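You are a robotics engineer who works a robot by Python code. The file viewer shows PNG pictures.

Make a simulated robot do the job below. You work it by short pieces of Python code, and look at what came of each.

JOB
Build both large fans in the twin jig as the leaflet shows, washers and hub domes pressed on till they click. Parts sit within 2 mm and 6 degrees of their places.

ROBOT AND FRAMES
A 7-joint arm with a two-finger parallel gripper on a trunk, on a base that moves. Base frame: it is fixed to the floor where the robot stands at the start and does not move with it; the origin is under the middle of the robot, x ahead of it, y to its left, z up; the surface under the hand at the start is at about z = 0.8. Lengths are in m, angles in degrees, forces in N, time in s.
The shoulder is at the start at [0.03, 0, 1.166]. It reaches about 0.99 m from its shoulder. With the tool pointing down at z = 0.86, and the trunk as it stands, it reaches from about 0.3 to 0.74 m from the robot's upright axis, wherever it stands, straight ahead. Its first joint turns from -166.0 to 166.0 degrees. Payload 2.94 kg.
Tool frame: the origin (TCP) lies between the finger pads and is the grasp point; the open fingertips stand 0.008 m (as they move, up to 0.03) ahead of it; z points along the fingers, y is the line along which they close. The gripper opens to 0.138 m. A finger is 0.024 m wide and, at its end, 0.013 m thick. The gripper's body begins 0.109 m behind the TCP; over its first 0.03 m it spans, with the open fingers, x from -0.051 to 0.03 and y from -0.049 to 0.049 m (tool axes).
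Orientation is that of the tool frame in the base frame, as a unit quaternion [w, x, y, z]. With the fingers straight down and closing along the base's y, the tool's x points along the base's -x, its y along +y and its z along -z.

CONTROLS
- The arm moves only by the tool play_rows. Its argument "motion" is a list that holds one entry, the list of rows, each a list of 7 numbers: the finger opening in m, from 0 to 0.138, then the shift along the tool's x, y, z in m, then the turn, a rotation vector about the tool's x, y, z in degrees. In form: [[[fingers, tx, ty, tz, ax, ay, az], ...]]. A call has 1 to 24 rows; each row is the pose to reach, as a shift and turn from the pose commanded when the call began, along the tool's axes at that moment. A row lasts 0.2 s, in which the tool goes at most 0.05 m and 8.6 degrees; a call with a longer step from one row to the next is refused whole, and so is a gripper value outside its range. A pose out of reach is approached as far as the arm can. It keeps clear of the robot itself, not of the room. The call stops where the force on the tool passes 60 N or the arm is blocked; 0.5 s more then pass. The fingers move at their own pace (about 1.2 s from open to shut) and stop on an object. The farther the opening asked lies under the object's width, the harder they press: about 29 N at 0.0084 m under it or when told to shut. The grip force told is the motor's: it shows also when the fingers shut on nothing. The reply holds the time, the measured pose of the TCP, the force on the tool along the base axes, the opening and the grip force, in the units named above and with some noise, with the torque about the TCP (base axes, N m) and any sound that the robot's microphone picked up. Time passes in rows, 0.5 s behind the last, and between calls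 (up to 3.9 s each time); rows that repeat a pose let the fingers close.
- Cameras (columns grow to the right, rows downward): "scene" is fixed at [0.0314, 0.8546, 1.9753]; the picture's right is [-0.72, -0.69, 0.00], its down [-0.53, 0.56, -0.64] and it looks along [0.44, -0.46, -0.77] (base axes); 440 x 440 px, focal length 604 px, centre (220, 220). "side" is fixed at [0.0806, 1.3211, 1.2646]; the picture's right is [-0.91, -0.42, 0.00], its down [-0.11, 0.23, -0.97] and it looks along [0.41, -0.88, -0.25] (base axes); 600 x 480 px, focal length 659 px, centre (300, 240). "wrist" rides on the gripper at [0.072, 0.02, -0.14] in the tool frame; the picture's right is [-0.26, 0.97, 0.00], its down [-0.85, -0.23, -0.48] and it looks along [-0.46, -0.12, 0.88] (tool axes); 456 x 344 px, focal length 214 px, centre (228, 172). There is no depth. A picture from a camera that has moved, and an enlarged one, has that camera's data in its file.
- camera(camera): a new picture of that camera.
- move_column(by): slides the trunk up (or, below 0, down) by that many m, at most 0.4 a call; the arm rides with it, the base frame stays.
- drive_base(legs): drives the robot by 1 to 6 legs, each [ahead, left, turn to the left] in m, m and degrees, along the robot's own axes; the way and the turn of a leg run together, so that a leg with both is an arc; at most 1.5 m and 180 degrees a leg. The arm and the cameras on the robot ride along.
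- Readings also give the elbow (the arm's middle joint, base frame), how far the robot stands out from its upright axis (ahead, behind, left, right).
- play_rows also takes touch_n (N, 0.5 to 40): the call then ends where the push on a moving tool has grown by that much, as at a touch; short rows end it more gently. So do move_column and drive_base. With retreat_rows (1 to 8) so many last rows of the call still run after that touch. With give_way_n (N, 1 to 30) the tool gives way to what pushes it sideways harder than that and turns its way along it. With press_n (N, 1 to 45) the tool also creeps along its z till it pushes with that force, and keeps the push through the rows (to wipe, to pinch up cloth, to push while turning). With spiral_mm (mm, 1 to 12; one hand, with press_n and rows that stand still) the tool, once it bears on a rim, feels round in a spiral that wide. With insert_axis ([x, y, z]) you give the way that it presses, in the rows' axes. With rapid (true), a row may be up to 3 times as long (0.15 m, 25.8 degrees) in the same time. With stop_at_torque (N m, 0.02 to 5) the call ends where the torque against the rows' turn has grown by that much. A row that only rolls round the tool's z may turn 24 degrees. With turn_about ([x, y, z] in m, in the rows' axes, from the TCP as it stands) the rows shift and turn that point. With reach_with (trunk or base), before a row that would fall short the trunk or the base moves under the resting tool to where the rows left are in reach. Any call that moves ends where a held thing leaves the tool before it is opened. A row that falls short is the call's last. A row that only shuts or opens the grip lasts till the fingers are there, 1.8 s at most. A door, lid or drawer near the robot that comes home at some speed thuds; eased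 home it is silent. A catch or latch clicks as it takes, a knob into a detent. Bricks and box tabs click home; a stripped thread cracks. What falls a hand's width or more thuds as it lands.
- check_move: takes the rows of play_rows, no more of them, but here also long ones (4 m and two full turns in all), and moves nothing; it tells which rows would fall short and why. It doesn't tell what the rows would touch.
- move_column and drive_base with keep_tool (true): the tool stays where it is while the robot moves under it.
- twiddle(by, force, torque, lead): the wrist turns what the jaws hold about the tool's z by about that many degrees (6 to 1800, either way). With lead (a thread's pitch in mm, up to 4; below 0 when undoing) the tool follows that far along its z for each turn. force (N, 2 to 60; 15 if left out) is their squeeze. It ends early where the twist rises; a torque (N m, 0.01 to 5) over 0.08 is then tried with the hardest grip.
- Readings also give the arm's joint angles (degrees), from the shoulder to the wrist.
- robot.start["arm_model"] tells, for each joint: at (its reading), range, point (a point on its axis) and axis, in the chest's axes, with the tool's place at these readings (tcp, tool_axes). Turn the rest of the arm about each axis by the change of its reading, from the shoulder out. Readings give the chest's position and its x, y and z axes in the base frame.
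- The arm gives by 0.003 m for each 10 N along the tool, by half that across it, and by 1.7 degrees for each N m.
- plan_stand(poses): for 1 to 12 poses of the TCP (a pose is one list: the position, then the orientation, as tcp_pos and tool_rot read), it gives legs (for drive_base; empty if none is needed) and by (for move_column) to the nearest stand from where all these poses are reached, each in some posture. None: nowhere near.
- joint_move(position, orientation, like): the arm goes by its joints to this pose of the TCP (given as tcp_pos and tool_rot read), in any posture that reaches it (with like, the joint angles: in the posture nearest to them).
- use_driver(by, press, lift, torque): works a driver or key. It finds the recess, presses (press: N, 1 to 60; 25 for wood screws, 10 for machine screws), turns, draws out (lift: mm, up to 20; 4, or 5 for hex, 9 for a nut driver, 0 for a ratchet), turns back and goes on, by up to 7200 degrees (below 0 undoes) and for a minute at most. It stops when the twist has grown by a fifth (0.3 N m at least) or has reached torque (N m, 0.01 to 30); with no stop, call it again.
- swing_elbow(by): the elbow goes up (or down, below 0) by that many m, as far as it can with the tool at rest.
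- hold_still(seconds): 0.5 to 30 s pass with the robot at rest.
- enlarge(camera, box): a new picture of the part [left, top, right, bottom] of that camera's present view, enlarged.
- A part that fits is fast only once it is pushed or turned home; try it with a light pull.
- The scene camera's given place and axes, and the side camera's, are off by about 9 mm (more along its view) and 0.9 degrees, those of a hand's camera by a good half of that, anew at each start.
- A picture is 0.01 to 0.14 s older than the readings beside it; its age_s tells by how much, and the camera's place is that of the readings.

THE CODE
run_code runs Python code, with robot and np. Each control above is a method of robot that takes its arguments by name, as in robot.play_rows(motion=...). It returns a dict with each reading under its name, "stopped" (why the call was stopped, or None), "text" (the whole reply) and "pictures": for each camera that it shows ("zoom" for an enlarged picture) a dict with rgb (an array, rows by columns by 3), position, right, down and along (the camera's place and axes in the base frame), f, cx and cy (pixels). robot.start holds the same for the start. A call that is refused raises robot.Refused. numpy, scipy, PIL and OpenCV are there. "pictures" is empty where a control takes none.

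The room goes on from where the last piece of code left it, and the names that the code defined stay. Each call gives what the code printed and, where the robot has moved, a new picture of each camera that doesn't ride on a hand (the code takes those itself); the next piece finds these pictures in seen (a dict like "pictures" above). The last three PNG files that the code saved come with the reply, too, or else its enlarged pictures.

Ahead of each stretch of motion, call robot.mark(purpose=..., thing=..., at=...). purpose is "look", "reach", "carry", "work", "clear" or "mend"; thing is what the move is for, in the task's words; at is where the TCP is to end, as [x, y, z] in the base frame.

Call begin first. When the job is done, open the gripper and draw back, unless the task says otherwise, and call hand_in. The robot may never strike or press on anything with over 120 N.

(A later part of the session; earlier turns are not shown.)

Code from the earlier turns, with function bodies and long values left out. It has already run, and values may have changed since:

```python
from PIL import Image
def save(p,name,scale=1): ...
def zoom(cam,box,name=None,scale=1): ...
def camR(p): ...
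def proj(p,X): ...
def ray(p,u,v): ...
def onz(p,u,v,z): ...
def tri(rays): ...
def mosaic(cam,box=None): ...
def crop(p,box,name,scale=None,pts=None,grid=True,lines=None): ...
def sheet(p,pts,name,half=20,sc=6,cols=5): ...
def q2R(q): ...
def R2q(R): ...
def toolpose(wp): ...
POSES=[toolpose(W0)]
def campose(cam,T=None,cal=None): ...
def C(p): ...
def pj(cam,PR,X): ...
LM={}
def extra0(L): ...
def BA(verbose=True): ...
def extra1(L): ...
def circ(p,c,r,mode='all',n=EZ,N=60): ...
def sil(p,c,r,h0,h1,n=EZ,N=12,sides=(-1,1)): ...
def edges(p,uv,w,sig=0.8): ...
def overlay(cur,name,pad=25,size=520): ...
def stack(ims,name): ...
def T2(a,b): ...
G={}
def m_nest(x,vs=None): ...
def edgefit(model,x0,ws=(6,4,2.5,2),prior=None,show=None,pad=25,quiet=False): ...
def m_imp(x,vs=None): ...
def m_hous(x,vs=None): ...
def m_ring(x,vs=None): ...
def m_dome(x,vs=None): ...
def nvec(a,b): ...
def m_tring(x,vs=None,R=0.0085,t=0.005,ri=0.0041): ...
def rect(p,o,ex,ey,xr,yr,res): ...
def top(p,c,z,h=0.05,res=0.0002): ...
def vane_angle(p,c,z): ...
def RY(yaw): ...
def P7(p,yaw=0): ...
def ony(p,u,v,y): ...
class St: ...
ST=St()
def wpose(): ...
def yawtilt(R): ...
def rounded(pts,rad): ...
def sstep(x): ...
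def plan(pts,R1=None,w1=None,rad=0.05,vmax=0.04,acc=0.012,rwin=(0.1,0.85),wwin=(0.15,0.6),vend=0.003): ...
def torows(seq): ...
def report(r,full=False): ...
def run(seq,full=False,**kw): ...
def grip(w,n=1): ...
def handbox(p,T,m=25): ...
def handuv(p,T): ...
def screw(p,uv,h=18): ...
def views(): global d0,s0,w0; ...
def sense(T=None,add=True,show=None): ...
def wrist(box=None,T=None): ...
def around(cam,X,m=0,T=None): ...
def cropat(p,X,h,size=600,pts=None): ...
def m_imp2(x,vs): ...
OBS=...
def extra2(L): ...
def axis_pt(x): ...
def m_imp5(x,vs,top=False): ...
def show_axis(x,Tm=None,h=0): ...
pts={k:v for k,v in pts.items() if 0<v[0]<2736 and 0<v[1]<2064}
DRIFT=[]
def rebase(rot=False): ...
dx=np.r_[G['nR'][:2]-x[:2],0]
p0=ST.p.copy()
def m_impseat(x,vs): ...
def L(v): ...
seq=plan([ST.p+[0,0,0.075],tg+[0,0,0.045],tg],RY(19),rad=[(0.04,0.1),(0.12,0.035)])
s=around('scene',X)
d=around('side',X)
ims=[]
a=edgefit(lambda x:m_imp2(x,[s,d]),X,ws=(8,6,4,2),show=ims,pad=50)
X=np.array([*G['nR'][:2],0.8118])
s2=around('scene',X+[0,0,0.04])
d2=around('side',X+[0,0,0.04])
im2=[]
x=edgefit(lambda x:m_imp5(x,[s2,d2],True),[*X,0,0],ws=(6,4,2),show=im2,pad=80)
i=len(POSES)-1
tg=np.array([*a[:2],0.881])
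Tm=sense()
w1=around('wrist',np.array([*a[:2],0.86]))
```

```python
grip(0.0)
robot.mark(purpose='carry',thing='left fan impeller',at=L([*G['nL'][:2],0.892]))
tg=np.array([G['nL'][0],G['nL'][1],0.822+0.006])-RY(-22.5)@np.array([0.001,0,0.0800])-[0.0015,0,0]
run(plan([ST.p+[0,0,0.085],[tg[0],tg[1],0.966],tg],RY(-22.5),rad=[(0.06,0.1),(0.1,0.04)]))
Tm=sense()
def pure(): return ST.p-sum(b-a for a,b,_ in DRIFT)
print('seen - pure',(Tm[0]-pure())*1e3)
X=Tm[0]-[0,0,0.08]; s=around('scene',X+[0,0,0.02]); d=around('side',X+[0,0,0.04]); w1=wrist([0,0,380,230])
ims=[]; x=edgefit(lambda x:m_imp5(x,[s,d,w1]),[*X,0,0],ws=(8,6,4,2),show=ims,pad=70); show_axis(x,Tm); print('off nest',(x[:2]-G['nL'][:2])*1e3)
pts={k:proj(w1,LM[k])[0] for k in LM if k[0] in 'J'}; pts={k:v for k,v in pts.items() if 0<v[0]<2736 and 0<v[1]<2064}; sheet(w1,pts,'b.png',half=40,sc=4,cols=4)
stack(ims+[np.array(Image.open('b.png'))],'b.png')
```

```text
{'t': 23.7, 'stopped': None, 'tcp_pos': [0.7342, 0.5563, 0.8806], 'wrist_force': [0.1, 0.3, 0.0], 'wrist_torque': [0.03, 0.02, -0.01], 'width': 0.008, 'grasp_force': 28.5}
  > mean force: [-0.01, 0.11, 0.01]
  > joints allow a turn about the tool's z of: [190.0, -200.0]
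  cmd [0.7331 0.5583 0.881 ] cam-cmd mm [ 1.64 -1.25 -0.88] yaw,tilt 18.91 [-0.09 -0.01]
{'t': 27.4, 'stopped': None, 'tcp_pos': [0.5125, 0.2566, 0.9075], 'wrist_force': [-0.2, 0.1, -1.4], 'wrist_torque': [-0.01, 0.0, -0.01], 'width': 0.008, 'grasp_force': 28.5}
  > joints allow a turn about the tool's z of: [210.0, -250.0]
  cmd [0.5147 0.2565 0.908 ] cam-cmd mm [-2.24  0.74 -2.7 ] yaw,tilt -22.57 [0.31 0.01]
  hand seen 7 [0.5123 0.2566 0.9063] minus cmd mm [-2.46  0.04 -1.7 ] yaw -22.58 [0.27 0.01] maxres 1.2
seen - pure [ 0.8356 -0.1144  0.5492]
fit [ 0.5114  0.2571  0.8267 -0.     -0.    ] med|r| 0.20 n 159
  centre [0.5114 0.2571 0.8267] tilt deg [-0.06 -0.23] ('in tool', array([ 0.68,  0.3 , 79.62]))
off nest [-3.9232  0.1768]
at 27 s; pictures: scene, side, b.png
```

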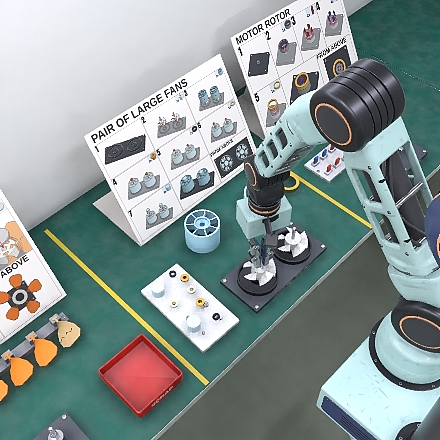

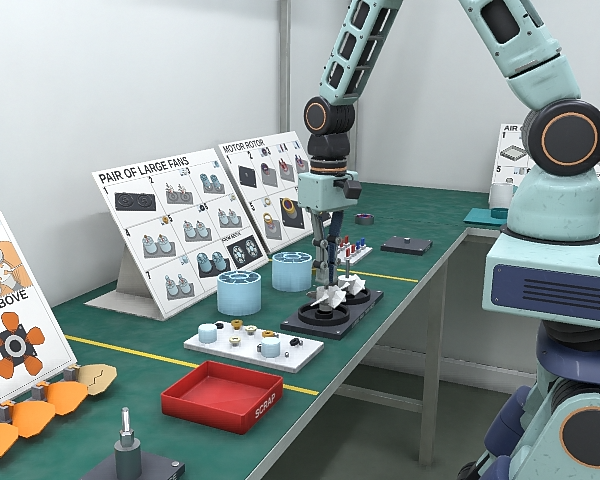

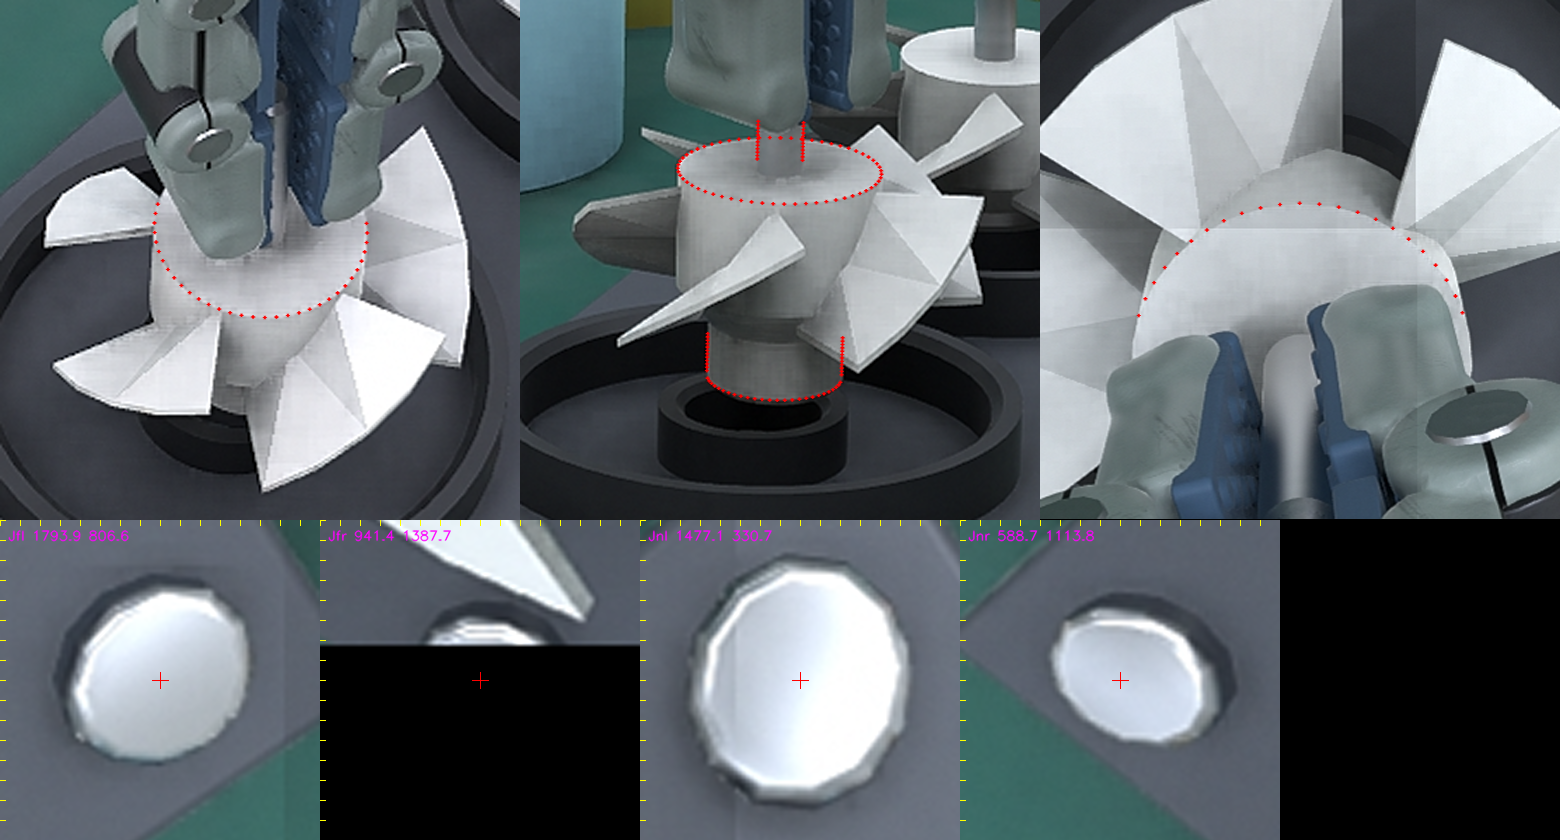

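```python
i=len(POSES)-1
for k,o in {'Jfl':(0.5,-.5),'Jnl':(0.9,-0.4),'Jnr':(2.5,0)}.items(): OBS.append(('wrist',i,k,pts[k][0]+o[0],pts[k][1]+o[1],0.8))
HIST=[]
_sense=sense
def sense(*a,**k):
    Tm=_sense(*a,**k); e=(Tm[0]-pure())*1e3; print('  seen-pure',e.round(2),'q',ST.r['joint angles'],'chest',ST.r['chest position']); HIST.append((pure(),ST.R.copy(),Tm,ST.r['joint angles'])); return Tm
print(ST.r['joint angles'],ST.r['chest position'])
rebase()
dx=np.r_[G['nL'][:2]-x[:2],0]*0.88; p0=ST.p.copy()
seq=[(p0+dx*f-[0,0,z],ST.R,0.) for f,z in [(0.55,0.0008),(0.95,0.002),(1,0.004),(1,0.007),(1,0.010),(1,0.013),(1,0.0145),(1,0.0153)]]
run(seq,touch_n=6); Tm=sense()
X=Tm[0]-[0,0,0.0797]; s=around('scene',X+[0,0,0.02]); d=around('side',X+[0,0,0.04])
ims=[]; x=edgefit(lambda x:m_impseat([*x,0,0],[s,d]),X,ws=(8,6,4,2),show=ims,pad=90); print('off nest',(x[:2]-G['nL'][:2])*1e3); stack(ims,'a.png')
```

```text
[-12.3, 27.2, -18.7, 127.3, 18.0, 28.2, 2.3] [0.1069, 0.2829, 1.1682]
{'t': 29.3, 'stopped': None, 'tcp_pos': [0.5172, 0.2564, 0.8906], 'wrist_force': [-0.7, -0.9, 0.4], 'wrist_torque': [-0.03, 0.05, 0.01], 'width': 0.008, 'grasp_force': 28.6}
  > joints allow a turn about the tool's z of: [210.0, -250.0]
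  cmd [0.5157 0.2564 0.891 ] cam-cmd mm [1.24 0.3  0.92] yaw,tilt -22.58 [0.23 0.06]
  hand seen 8 [0.5175 0.2565 0.8918] minus cmd mm [1.81 0.09 0.81] yaw -22.61 [0.31 0.05] maxres 0.6
  seen-pure [ 2.65 -0.03  1.36] q [-11.1, 29.9, -17.4, 126.2, 19.2, 26.7, 1.4] chest [0.1071, 0.2829, 1.1682]
fit [0.5163 0.2568 0.8122] med|r| 0.32 n 99
off nest [ 1.0521 -0.0663]
at 29 s; pictures: scene, side, a.png
```

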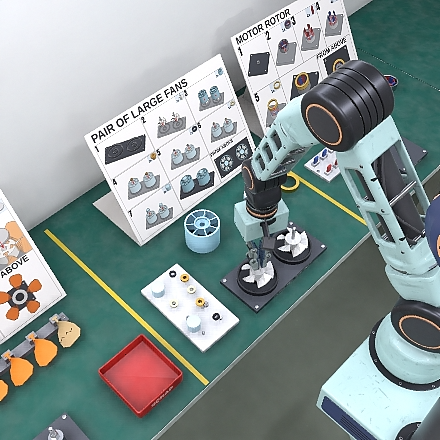

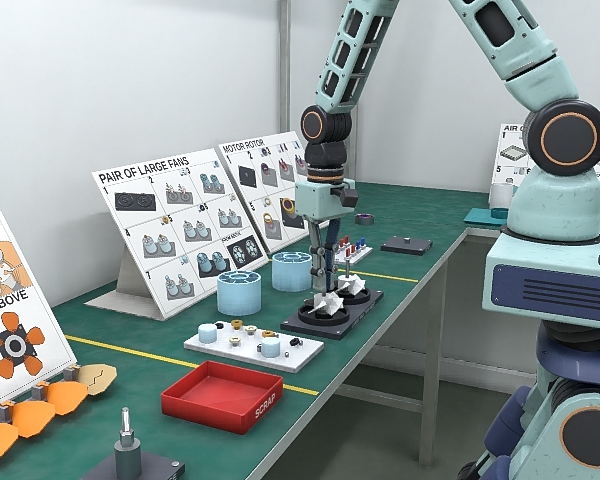

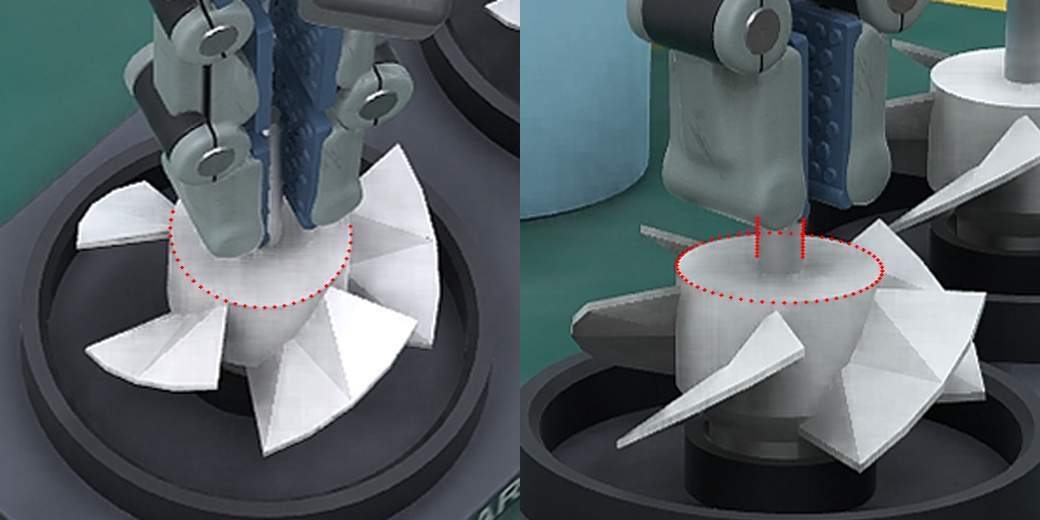

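```python
OFF=np.array([2.5,-0.15,1.35])*1e-3
ST.p=pure()+OFF; DRIFT.clear()
BA(False); views()
def refit():
    for k in ['nL','nR']: G[k]=edgefit(m_nest,G[k],ws=(4,3,2.5),quiet=True)
    for k in ['hL','hR']: G[k]=edgefit(m_hous,G[k],ws=(4,3,2),quiet=True)
    for k in ['s1','b1','b2','w1','w2']: G[k]=edgefit(m_ring,G[k],ws=(5,3,2),quiet=True)
    for k in ['d1','d2']: G[k]=edgefit(m_dome,G[k],ws=(5,3,2),quiet=True)
    G['s2']=edgefit(m_tring,G['s2'],ws=(5,3,2),quiet=True)
    for k in G: print(k,G[k])
for k in ['hL','hR','s1','b1','b2','w1','w2','d1','d2','s2']: G[k][:2]+=[-0.0003,-0.001]
refit()
robot.mark(purpose='clear',thing='left fan impeller',at=L(ST.p))
grip(0.03)
tg=np.array([*G['hR'][:2],0.90])
robot.mark(purpose='reach',thing='right fan housing',at=L([*G['hR'][:2],0.866]))
seq=plan([ST.p+[0,0,0.065],tg+[0,0,0.05],tg],RY(-12),0.11,rad=[(0.03,0.06),(0.08,0.04)],wwin=(0.05,0.65))
run(seq); Tm=sense()
def m_hous5(x,vs,full=True):
    c,n=axis_pt(x); out=[]  # c = foot centre
    for p in vs:
        if p['cam']!='wrist':
            out+=[(p,X) for X in sil(p,c,0.042,0.015,0.058,n,N=20)]
            if full: out+=[(p,circ(p,c+n*0.0007,0.042,'front',n,N=100))]
        out+=[(p,circ(p,c+n*0.0638,0.0384,'all',n,N=100))]
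    return out
X=np.array([*G['hR'][:2],0.80]); s=around('scene',X+[0,0,0.04]); d=around('side',X+[0,0,0.04]); w1=around('wrist',X+[0,0,0.06],55)
ims=[]; x=edgefit(lambda x:m_hous5([*x,0,0],[s,d,w1]),X,ws=(4,2),show=ims,pad=20); stack(ims,'a.png')
```

```text
rms 0.42506676292196033 worst [(('scene', 0, 'Hpp'), array([-1.5, -0.6])), (('scene', 10, 'H2'), array([-1.3, -0.6])), (('side', 10, 'H4'), array([1.3, 0.4])), (('scene', 10, 'H1'), array([-1.3, -0.1]))]
scene [-0.5523  0.6968  6.3889] [0.7615 0.9198 0.5949] sd [0.9462 0.7401 1.383 ]
side [ 5.6147 -5.6053 -2.5076] [ 0.3083 -0.4912  0.5816] sd [0.7759 0.7717 1.2005]
wrist [-0.8624 -1.7651  1.1574] [ 0.5426  0.1081 -0.5288] sd [0.2546 0.1741 1.0397]
nL [0.5156 0.2568 0.822  0.017  0.0123 0.8205 0.048  0.0425 0.824  0.822  0.8121]
nR [0.5162 0.1367 0.822  0.017  0.0123 0.8205 0.048  0.0425 0.824  0.822  0.8121]
hL [0.6922 0.2611 0.8641 0.042  0.0384 0.0187 0.0166 0.8011 0.8597 0.0062 0.859 ]
hR [0.6584 0.0923 0.8641 0.042  0.0384 0.019  0.0167 0.8011 0.8596 0.0062 0.859 ]
iL [0.733  0.5583 0.8784 0.004  0.84   0.0181 0.012  0.8014]
iR [ 0.6263 -0.336   0.879   0.0039  0.8398  0.018   0.0121  0.8012]
s1 [0.662  0.3867 0.8171 0.0085 0.8122 0.0041 0.8161]
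b1 [0.6303 0.378  0.8252 0.01   0.8201 0.0044 0.8245]
b2 [0.5595 0.3975 0.8251 0.01   0.8201 0.0044 0.8244]
w1 [0.5967 0.3886 0.8241 0.0098 0.8202 0.0043 0.8232]
w2 [0.598  0.4406 0.8241 0.0098 0.8201 0.0043 0.8232]
d1 [0.6499 0.4419 0.8356 0.0153 0.8123 0.0149]
d2 [0.5294 0.4454 0.8355 0.0154 0.8123 0.0148]
s2 [0.5097 0.3973 0.8184 0.004  0.0028]
{'t': 30.1, 'stopped': None, 'tcp_pos': [0.5166, 0.2575, 0.8919], 'wrist_force': [0.6, 0.3, -0.1], 'wrist_torque': [0.01, 0.0, -0.01], 'width': 0.0295, 'grasp_force': 0.1}
  > mean force: [-0.13, -0.45, -0.29]
  > joints allow a turn about the tool's z of: [210.0, -250.0]
  cmd [0.5174 0.2564 0.8918] cam-cmd mm [ 0.05  0.92 -0.57] yaw,tilt -22.52 [0.34 0.1 ]
{'t': 32.9, 'stopped': None, 'tcp_pos': [0.6579, 0.0926, 0.8991], 'wrist_force': [0.5, -0.3, -0.5], 'wrist_torque': [-0.04, 0.01, -0.01], 'width': 0.1098, 'grasp_force': 0.1}
  > joints allow a turn about the tool's z of: [220.0, -200.0]
  cmd [0.6584 0.0923 0.9   ] cam-cmd mm [-2.07  1.12 -0.55] yaw,tilt -12.29 [0.2 0.3]
  hand seen 8 [0.6572 0.0926 0.9   ] minus cmd mm [-1.27  0.29 -0.03] yaw -12.24 [0.25 0.3 ] maxres 0.4
  seen-pure [-1.27  0.29 -0.03] q [7.8, 46.9, -17.9, 89.2, 17.5, 46.7, -20.1] chest [0.108, 0.2837, 1.1658]
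fit [0.6585 0.0921 0.8002] med|r| 0.19 n 444
at 33 s; pictures: scene, side, a.png
```

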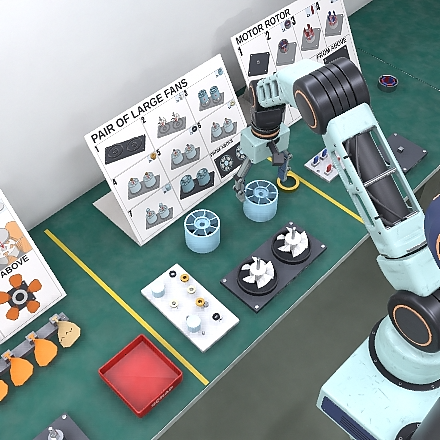

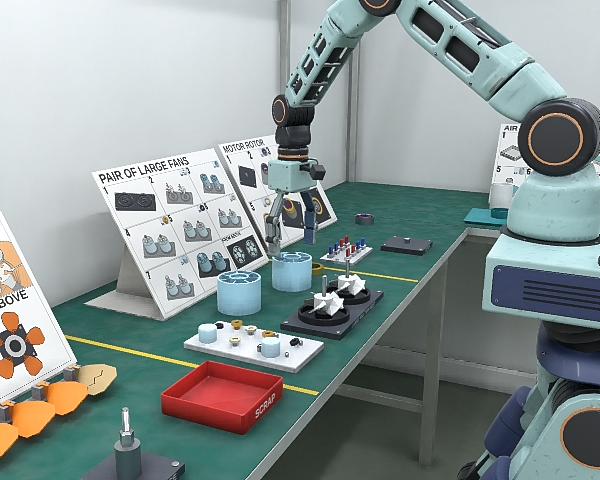

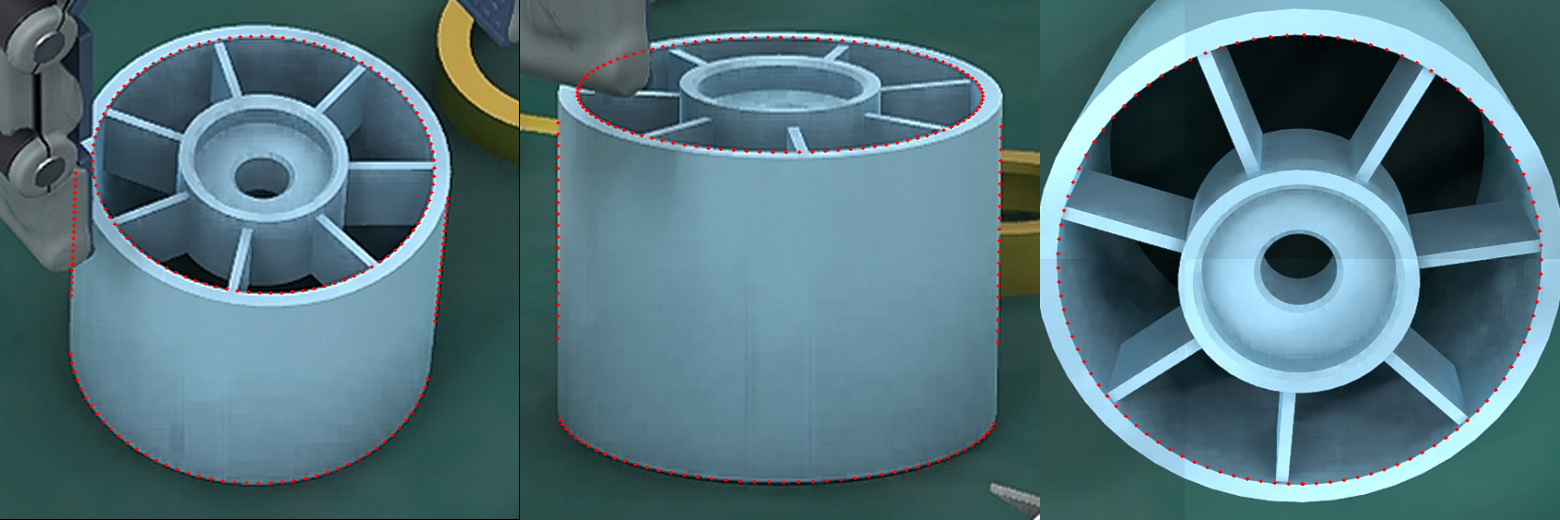

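```python
tg=np.array([*x[:2],0.866])+[0.0005,0,0]
seq=plan([tg],vmax=0.015); seq.append((tg,ST.R,0.075))
run(seq); Tm=sense()
X=np.array([*G['hR'][:2],0.80]); s=around('scene',X+[0,0,0.04]); d=around('side',X+[0,0,0.06]); w1=around('wrist',X+[0,0,0.06],60)
ims=[]; x=edgefit(lambda x:m_hous5(x,[s,d,w1]),[*X,0,0],ws=(4,2),show=ims,pad=60); show_axis(x,Tm); stack(ims,'a.png')
```

```text
{'t': 34.7, 'stopped': None, 'tcp_pos': [0.6601, 0.0909, 0.8662], 'wrist_force': [0.2, -0.8, 0.1], 'wrist_torque': [-0.04, 0.05, -0.01], 'width': 0.0831, 'grasp_force': 22.7}
  > joints allow a turn about the tool's z of: [220.0, -200.0]
  cmd [0.659  0.0921 0.866 ] cam-cmd mm [ 1.36  0.14 -1.8 ] yaw,tilt -12.2 [0.21 0.24]
  hand seen 8 [0.6602 0.092  0.8655] minus cmd mm [ 1.2  -0.13 -0.5 ] yaw -12.2 [0.24 0.26] maxres 0.7
  seen-pure [ 1.2  -0.13 -0.5 ] q [8.6, 50.8, -16.7, 88.3, 18.3, 43.8, -20.4] chest [0.108, 0.2837, 1.1658]
fit [ 0.6588  0.0922  0.8002  0.     -0.    ] med|r| 0.38 n 412
  centre [0.6588 0.0922 0.8002] tilt deg [ 0.05 -0.07] ('in tool', array([ 1.26,  0.29, 65.3 ]))
at 35 s; pictures: scene, side, a.png
```

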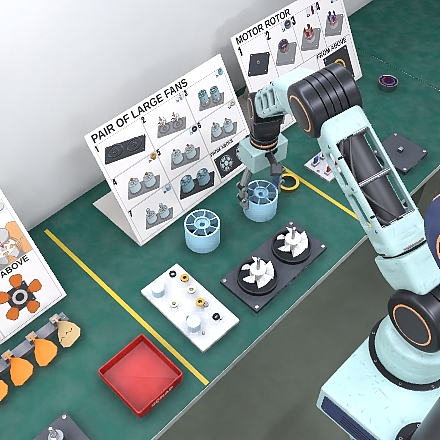

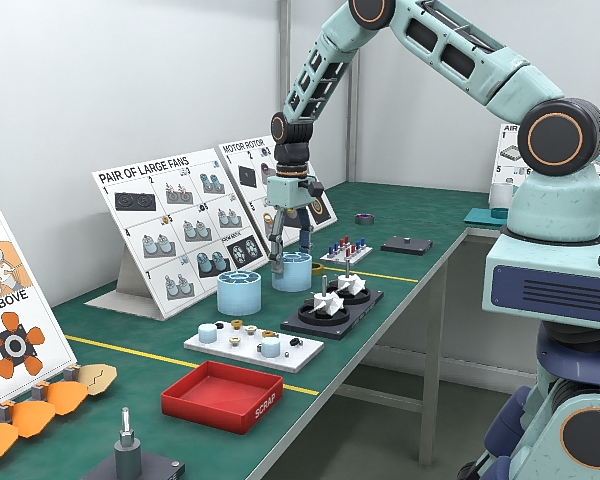

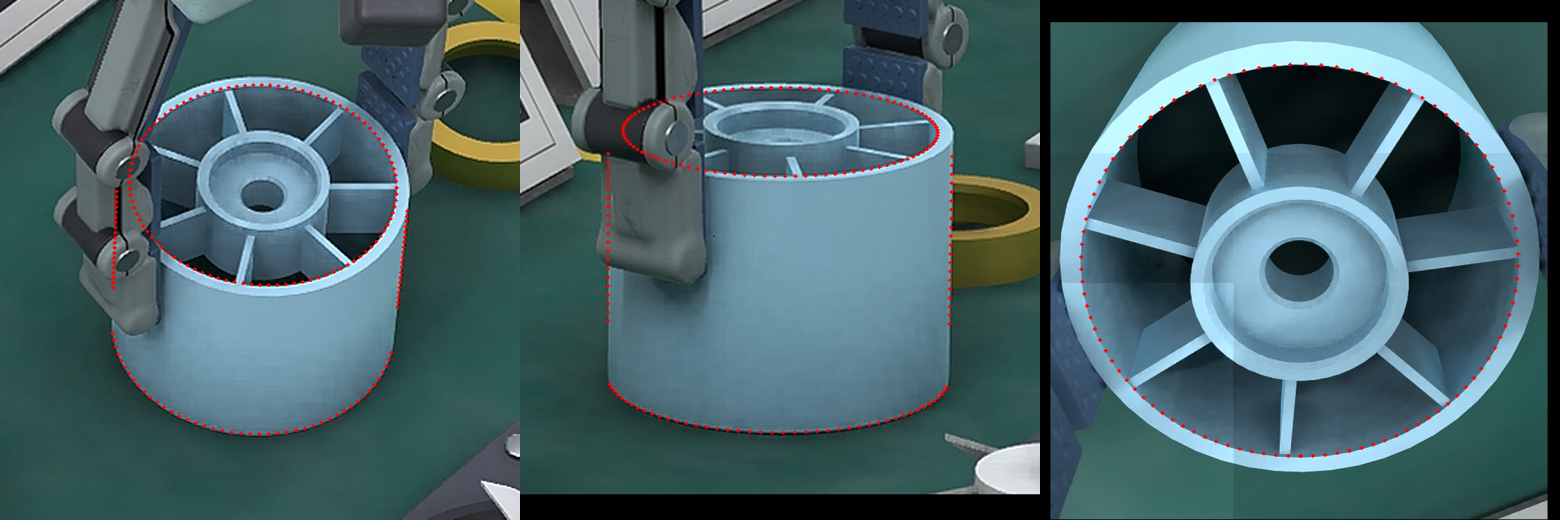

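```python
inh=(x[:3]-Tm[0])@Tm[1]
robot.mark(purpose='carry',thing='right fan housing',at=L([*G['nR'][:2],0.8775]))
R1=RY(-18.2); tg=np.array([*G['nR'][:2],0.859])-R1@inh
seq=plan([ST.p+[0,0,0.11],[tg[0],tg[1],0.976],tg],R1,rad=[(0.06,0.06),(0.035,0.025)],vmax=0.035,acc=0.009)
run(seq); Tm=sense()
X=Tm[0]+Tm[1]@inh; s=around('scene',X+[0,0,0.02]); d=around('side',X+[0,0,0.02]); w1=around('wrist',X+[0,0,0.06],60)
ims=[]; x=edgefit(lambda x:m_hous5(x,[s,d,w1]),[*X,0,0],ws=(5,3,2),show=ims,pad=80); show_axis(x,Tm); stack(ims,'a.png'); print('off nest',(x[:2]-G['nR'][:2])*1e3)
```

```text
{'t': 37.6, 'stopped': None, 'tcp_pos': [0.5181, 0.1375, 0.9227], 'wrist_force': [0.1, -0.3, -0.8], 'wrist_torque': [0.0, -0.01, -0.01], 'width': 0.0831, 'grasp_force': 28.2}
  > joints allow a turn about the tool's z of: [230.0, -220.0]
  cmd [0.5173 0.1361 0.9243] cam-cmd mm [-0.58  0.24 -0.82] yaw,tilt -18.28 [0.4  0.16]
  hand seen 8 [0.5173 0.1368 0.9239] minus cmd mm [-0.02  0.75 -0.37] yaw -18.34 [0.45 0.1 ] maxres 1.4
  seen-pure [-0.02  0.75 -0.37] q [3.1, 28.3, -21.1, 121.0, 17.4, 33.9, -18.0] chest [0.1083, 0.2836, 1.1674]
fit [ 0.5158  0.1374  0.8587  0.     -0.    ] med|r| 0.34 n 403
  centre [0.5158 0.1374 0.8587] tilt deg [ 0.09 -0.23] ('in tool', array([ 1.1 ,  0.38, 65.22]))
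off nest [-0.3492  0.6847]
at 38 s; pictures: scene, side, a.png
```

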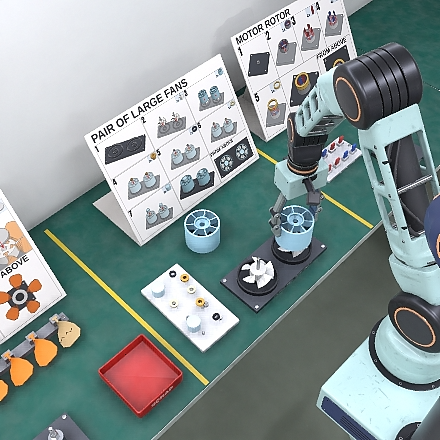

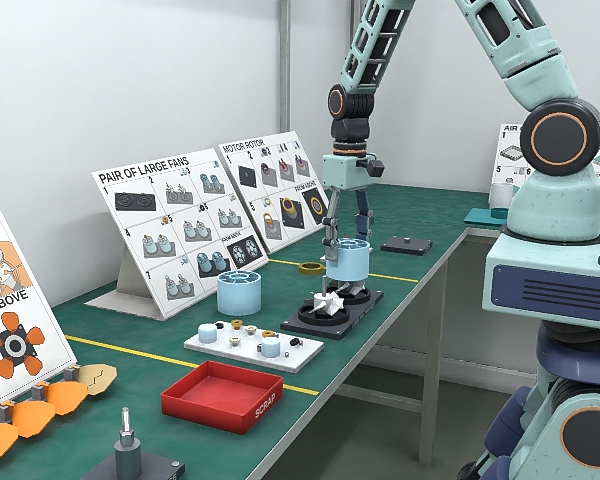

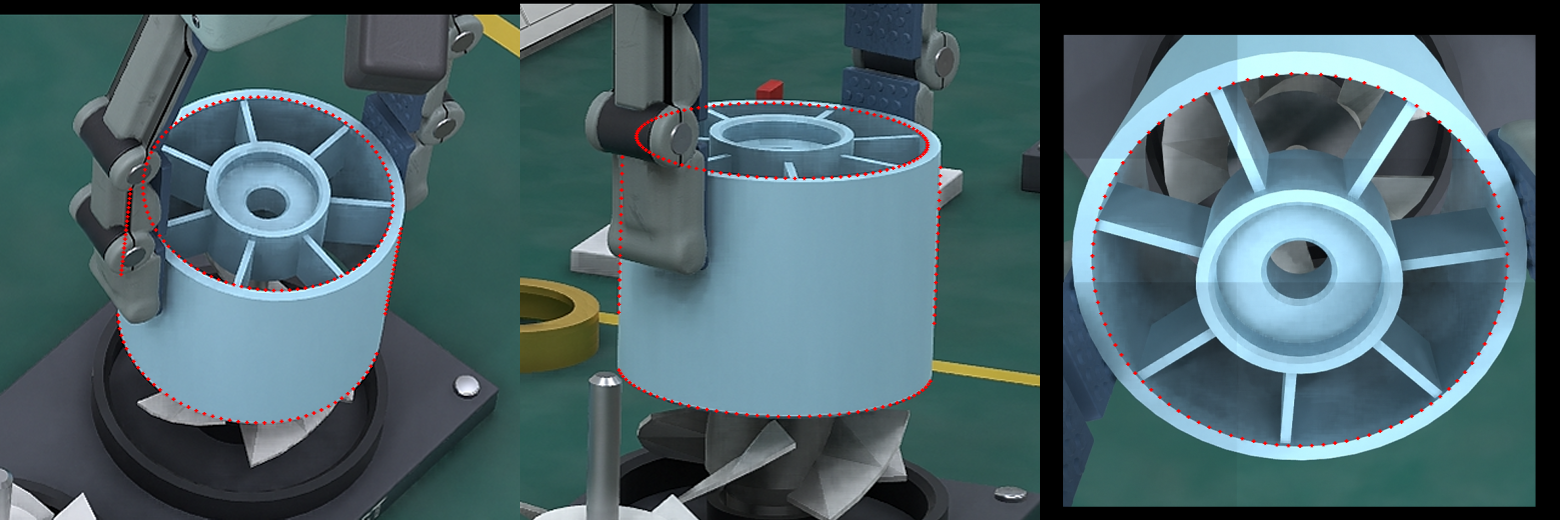

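```python
def descend(dxy,depth,over=0.0006,step=0.005,lead=0.004,R=None,**kw):
    p0=ST.p.copy(); dx=np.r_[dxy,0]; R=ST.R if R is None else R
    zs=[lead*0.35,lead]; n=max(1,int(np.ceil((depth-0.0015-lead)/step))); zs+=list(np.linspace(lead,depth-0.0015,n+1)[1:])+[depth+over]
    seq=[(p0+dx*(0.6 if i==0 else 1)-[0,0,z],R,ST.w) for i,z in enumerate(zs)]
    return run(seq,**kw)
descend([0.0001,-0.0005],x[2]-0.812+0.0003,touch_n=6); Tm=sense()
X=Tm[0]+Tm[1]@inh; s=around('scene',X+[0,0,0.03]); d=around('side',X+[0,0,0.04]); w1=around('wrist',X+[0,0,0.06],60)
ims=[]; x=edgefit(lambda x:m_hous5(x,[s,d,w1],False),[*X,0,0],ws=(5,3,2),show=ims,pad=60); show_axis(x,Tm); stack(ims,'a.png'); print('off nest',(x[:2]-G['nR'][:2])*1e3)
```

```text
{'t': 40.7, 'stopped': "stopped in row 12: the force on the tool changed by as much as was asked; the commanded pose now lies on the row's line, as far along as the tool got", 'tcp_pos': [0.516, 0.1365, 0.8787], 'wrist_force': [0.6, -0.1, 1.0], 'wrist_torque': [-0.03, 0.01, 0.03], 'width': 0.0831, 'grasp_force': 28.0}
  > joints allow a turn about the tool's z of: [230.0, -220.0]
  > stopped in row 12: the force on the tool changed by as much as was asked; the commanded pose now lies on the row's line, as far along as the tool got
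  cmd [0.5174 0.1356 0.8767] cam-cmd mm [-0.78  0.65  0.35] yaw,tilt -18.29 [0.44 0.15]
  hand seen 8 [0.5168 0.1363 0.8774] minus cmd mm [-0.6   0.74  0.75] yaw -18.35 [0.46 0.09] maxres 0.3
  seen-pure [-0.6   0.74  0.75] q [6.3, 34.3, -17.4, 121.2, 20.7, 27.7, -20.9] chest [0.1082, 0.2836, 1.1674]
fit [0.5153 0.1366 0.8122 0.     0.    ] med|r| 0.29 n 335
  centre [0.5153 0.1366 0.8122] tilt deg [0.03 0.06] ('in tool', array([ 1.01,  0.07, 65.22]))
off nest [-0.8528 -0.139 ]
at 41 s; pictures: scene, side, a.png
```

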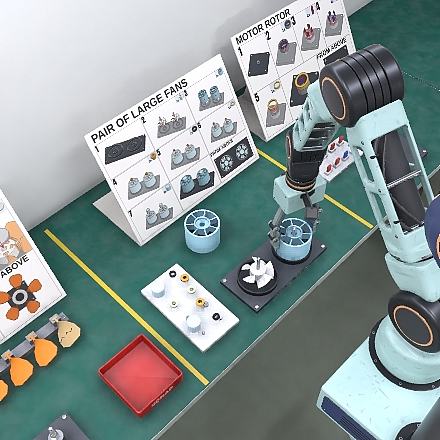

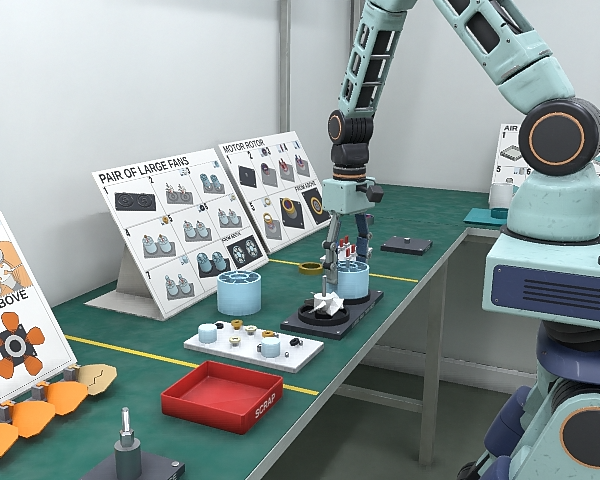

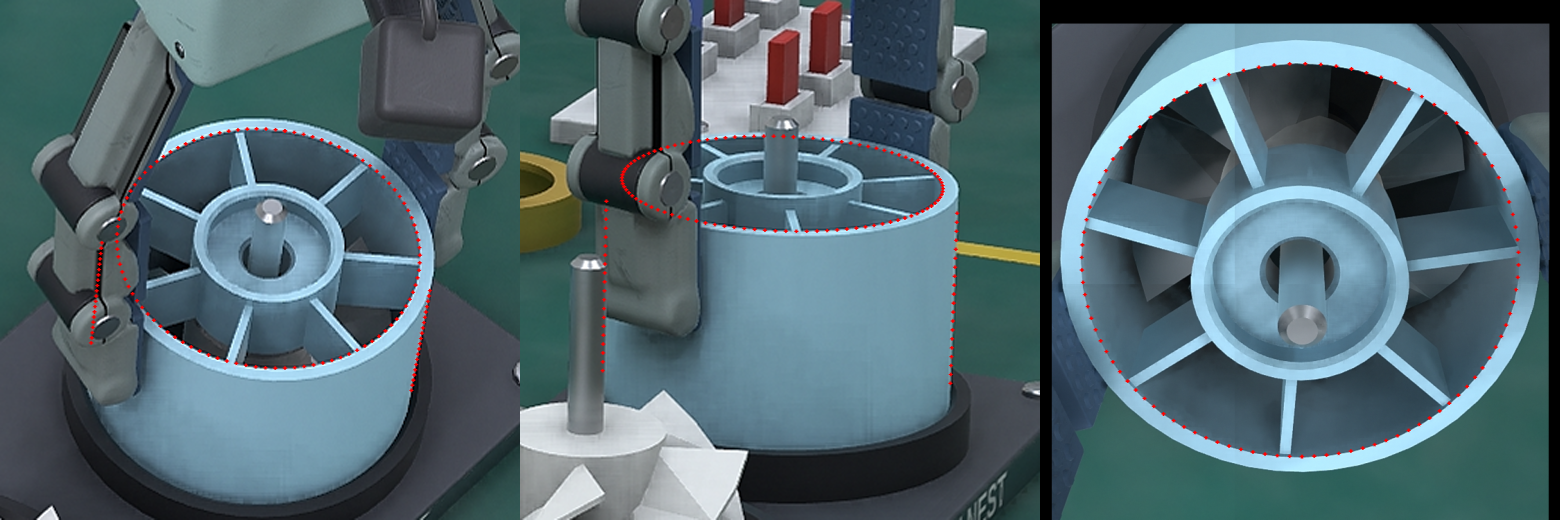

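```python
ST.p[2]=Tm[0][2]-0.0002
robot.mark(purpose='clear',thing='right fan housing',at=L(ST.p))
grip(0.108)
X=np.array([*G['hL'][:2],0.80]); s=around('scene',X+[0,0,0.04]); d=around('side',X+[0,0,0.04])
x=edgefit(lambda x:m_hous5([*x,0,0],[s,d]),X,ws=(4,2))
tg=np.array([*G['hL'][:2],0.90])
robot.mark(purpose='reach',thing='left fan housing',at=L([*G['hL'][:2],0.866]))
seq=plan([ST.p+[0,0,0.063],tg+[0,0,0.04],tg],rad=[(0.03,0.05),(0.08,0.035)],acc=0.009)
run(seq); Tm=sense()
s=around('scene',X+[0,0,0.04]); d=around('side',X+[0,0,0.04]); w1=around('wrist',X+[0,0,0.06],55)
ims=[]; x=edgefit(lambda x:m_hous5([*x,0,0],[s,d,w1]),X,ws=(4,2),show=ims,pad=20); stack(ims,'a.png')
```

```text
{'t': 41.5, 'stopped': None, 'tcp_pos': [0.5159, 0.1365, 0.8786], 'wrist_force': [0.7, -0.3, 0.3], 'wrist_torque': [-0.01, 0.02, 0.02], 'width': 0.1076, 'grasp_force': 0.1}
  > mean force: [-0.24, -0.26, -0.03]
  > joints allow a turn about the tool's z of: [230.0, -220.0]
  cmd [0.5174 0.1356 0.8772] cam-cmd mm [-1.34  0.24 -0.49] yaw,tilt -18.23 [ 0.12 -0.31]
fit [0.6922 0.2611 0.8003] med|r| 0.01 n 365
{'t': 44.6, 'stopped': None, 'tcp_pos': [0.6916, 0.2601, 0.9005], 'wrist_force': [0.8, -0.2, -0.1], 'wrist_torque': [0.02, 0.02, 0.04], 'width': 0.1076, 'grasp_force': 0.0}
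  > joints allow a turn about the tool's z of: [200.0, -230.0]
  cmd [0.6922 0.2611 0.9   ] cam-cmd mm [-0.37  0.04 -1.29] yaw,tilt -18.31 [ 0.12 -0.22]
  hand seen 4 [0.6922 0.2611 0.8992] minus cmd mm [-0.05  0.03 -0.79] yaw -18.36 [ 0.11 -0.23] maxres 0.4
  seen-pure [-0.05  0.03 -0.79] q [-9.2, 47.2, -17.2, 88.8, 17.6, 46.9, 3.5] chest [0.1081, 0.2836, 1.1674]
fit [0.6923 0.261  0.8003] med|r| 0.09 n 459
at 45 s; pictures: scene, side, a.png
```

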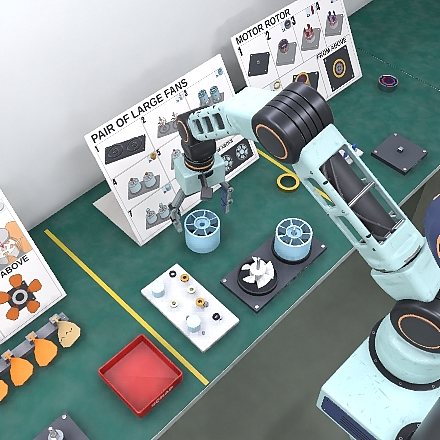

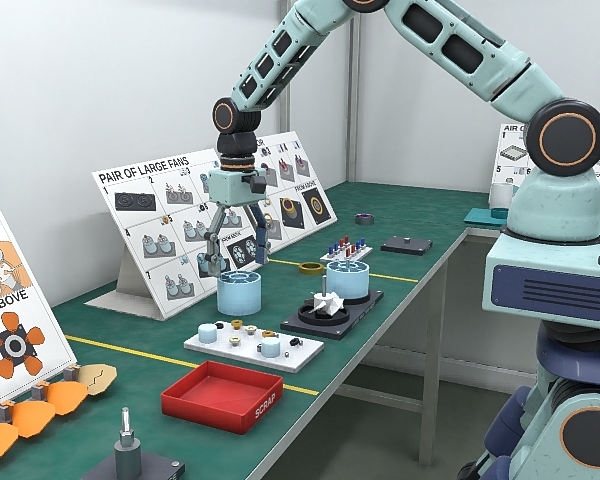

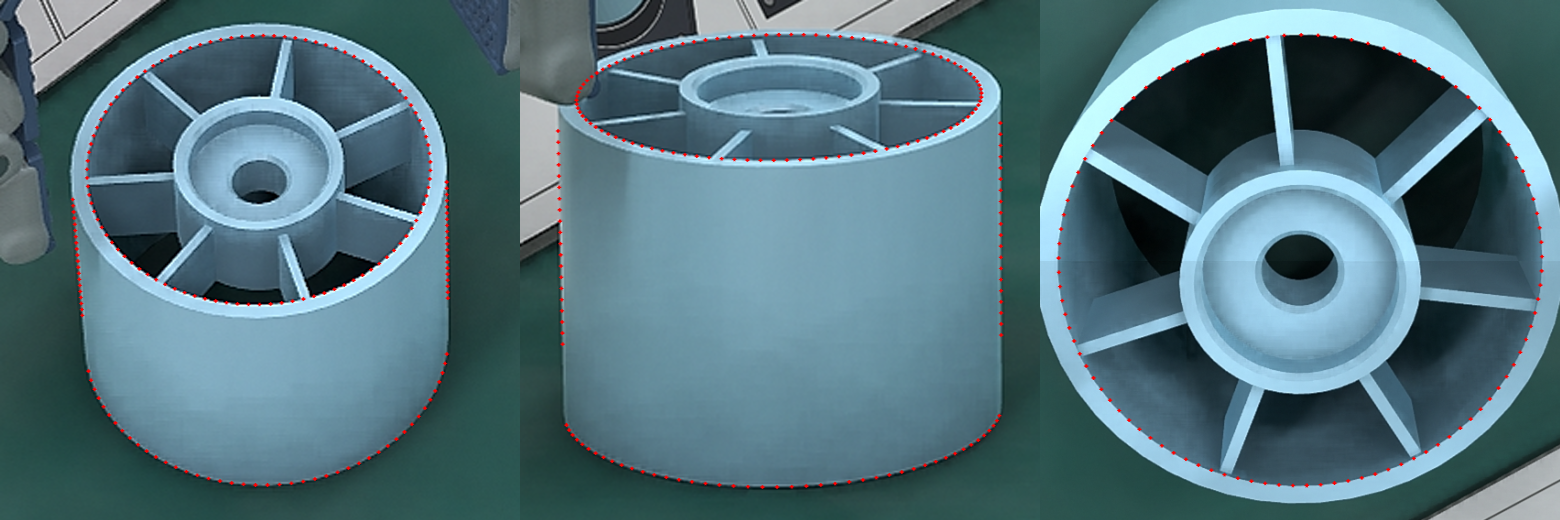

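```python
tg=np.array([*x[:2],0.8675])
seq=plan([tg],vmax=0.015); seq.append((tg,ST.R,0.075))
run(seq); Tm=sense()
assert 0.08<ST.r['width']<0.086
s=around('scene',X+[0,0,0.04]); d=around('side',X+[0,0,0.06])
x=edgefit(lambda x:m_hous5(x,[s,d]),[*X,0,0],ws=(4,2)); show_axis(x,Tm)
inh=(x[:3]-Tm[0])@Tm[1]
robot.mark(purpose='carry',thing='left fan housing',at=L([*G['nL'][:2],0.879]))
R1=RY(-2.8); tg=np.array([*G['nL'][:2],0.859])-R1@inh
seq=plan([ST.p+[0,0,0.11],[tg[0],tg[1],0.9775],tg],R1,rad=[(0.07,0.07),(0.035,0.025)],vmax=0.035,acc=0.009)
run(seq); Tm=sense()
X=Tm[0]+Tm[1]@inh; s=around('scene',X+[0,0,0.02]); d=around('side',X+[0,0,0.02])
ims=[]; x=edgefit(lambda x:m_hous5(x,[s,d]),[*X,0,0],ws=(5,3,2),show=ims,pad=80); show_axis(x,Tm); stack(ims,'a.png'); print('off nest',(x[:2]-G['nL'][:2])*1e3)
```

```text
{'t': 46.5, 'stopped': None, 'tcp_pos': [0.6932, 0.2593, 0.8682], 'wrist_force': [-0.2, -0.1, 0.3], 'wrist_torque': [0.07, 0.07, 0.0], 'width': 0.0837, 'grasp_force': 24.7}
  > joints allow a turn about the tool's z of: [200.0, -230.0]
  cmd [0.6923 0.261  0.8675] cam-cmd mm [ 1.15 -2.1  -0.58] yaw,tilt -18.33 [ 0.21 -0.21]
  hand seen 4 [0.6936 0.2591 0.8676] minus cmd mm [ 1.3  -1.91  0.09] yaw -18.37 [ 0.15 -0.23] maxres 0.3
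  seen-pure [ 1.3  -1.91  0.09] q [-8.4, 50.5, -16.1, 88.4, 18.4, 43.9, 2.9] chest [0.1082, 0.2837, 1.1674]
fit [ 0.6921  0.2605  0.8003 -0.     -0.    ] med|r| 0.11 n 317
  centre [0.6921 0.2605 0.8003] tilt deg [-0.01 -0.06] ('in tool', array([ 1.6 ,  0.7 , 67.32]))
{'t': 49.6, 'stopped': None, 'tcp_pos': [0.5167, 0.2565, 0.9282], 'wrist_force': [1.1, -0.2, -1.2], 'wrist_torque': [0.01, -0.04, 0.04], 'width': 0.0837, 'grasp_force': 24.3}
  > joints allow a turn about the tool's z of: [230.0, -230.0]
  cmd [0.5172 0.256  0.9263] cam-cmd mm [-0.55 -0.13 -0.85] yaw,tilt -2.78 [ 0.04 -0.2 ]
  hand seen 8 [0.5173 0.2562 0.9269] minus cmd mm [0.05 0.15 0.58] yaw -2.82 [ 0.12 -0.22] maxres 4.4
  seen-pure [0.05 0.15 0.58] q [-9.8, 24.2, -16.1, 126.3, 13.2, 31.2, -13.3] chest [0.1081, 0.2836, 1.1676]
fit [ 0.5162  0.2566  0.8594 -0.     -0.    ] med|r| 0.14 n 298
  centre [0.5162 0.2566 0.8594] tilt deg [-0.11 -0.09] ('in tool', array([ 0.96,  0.15, 67.52]))
off nest [ 0.5226 -0.1735]
at 50 s; pictures: scene, side, a.png
```

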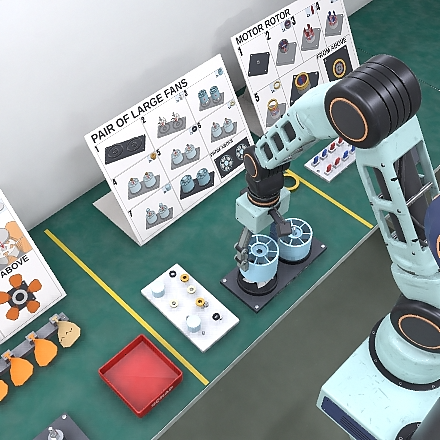

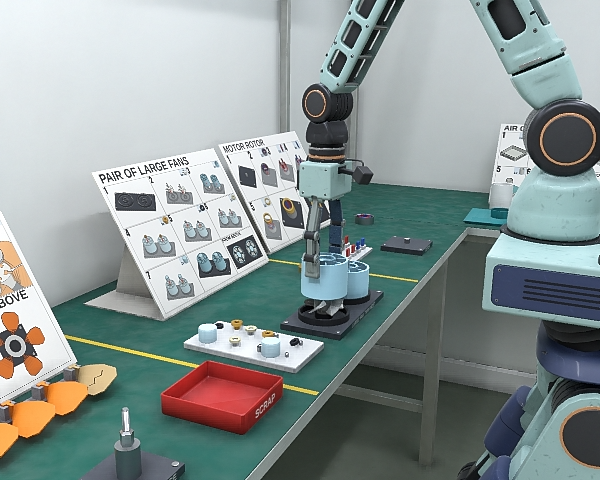

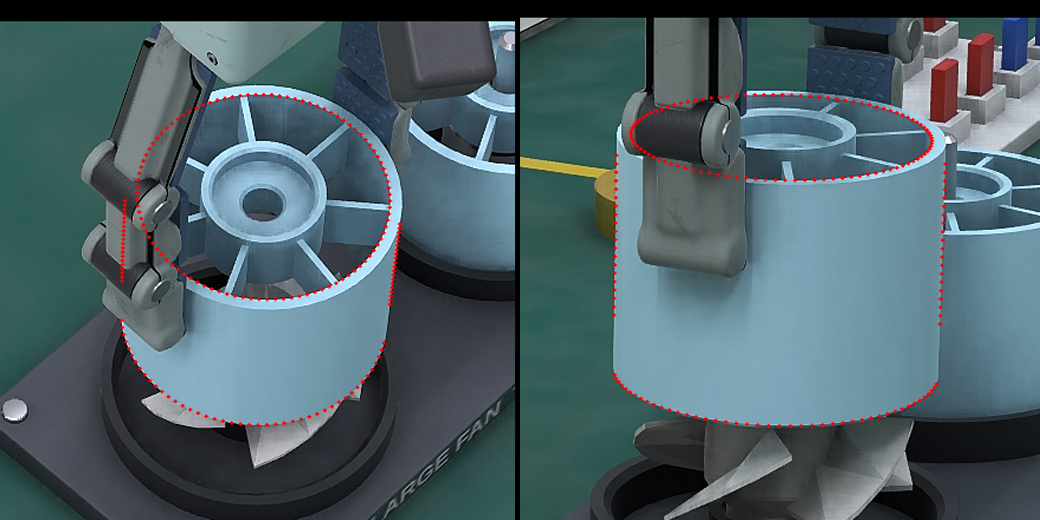

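```python
inh=(x[:3]-Tm[0])@Tm[1]
descend([-0.0003,0.0001],x[2]-0.8122,touch_n=6); Tm=sense()
X=Tm[0]+Tm[1]@inh; s=around('scene',X+[0,0,0.03]); d=around('side',X+[0,0,0.04]); w1=around('wrist',X+[0,0,0.06],60)
ims=[]; x=edgefit(lambda x:m_hous5(x,[s,d],False),[*X,0,0],ws=(5,3,2),show=ims,pad=60); show_axis(x,Tm); stack([np.hstack(ims+[cropat(w1,X+[0,0,0.06],350,520)])],'a.png'); print('off nest',(x[:2]-G['nL'][:2])*1e3)
```

```text
{'t': 52.3, 'stopped': None, 'tcp_pos': [0.5163, 0.256, 0.8792], 'wrist_force': [-0.4, -0.9, -0.3], 'wrist_torque': [-0.08, 0.01, 0.01], 'width': 0.0837, 'grasp_force': 24.3}
  > joints allow a turn about the tool's z of: [230.0, -230.0]
  cmd [0.5169 0.2561 0.8785] cam-cmd mm [-0.48  1.02  1.39] yaw,tilt -2.77 [ 0.18 -0.13]
  hand seen 8 [0.5168 0.2569 0.8798] minus cmd mm [-0.1   0.8   1.24] yaw -2.92 [ 0.18 -0.18] maxres 4.2
  seen-pure [-0.1   0.8   1.24] q [-7.0, 31.0, -12.6, 126.5, 16.3, 24.2, -15.9] chest [0.1081, 0.2835, 1.1677]
fit [ 0.5159  0.2573  0.8126 -0.0001  0.    ] med|r| 0.28 n 214
  centre [0.5159 0.2573 0.8126] tilt deg [-0.35  0.22] ('in tool', array([ 0.68,  0.09, 67.14]))
off nest [0.2681 0.4562]
at 52 s; pictures: scene, side, a.png
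```

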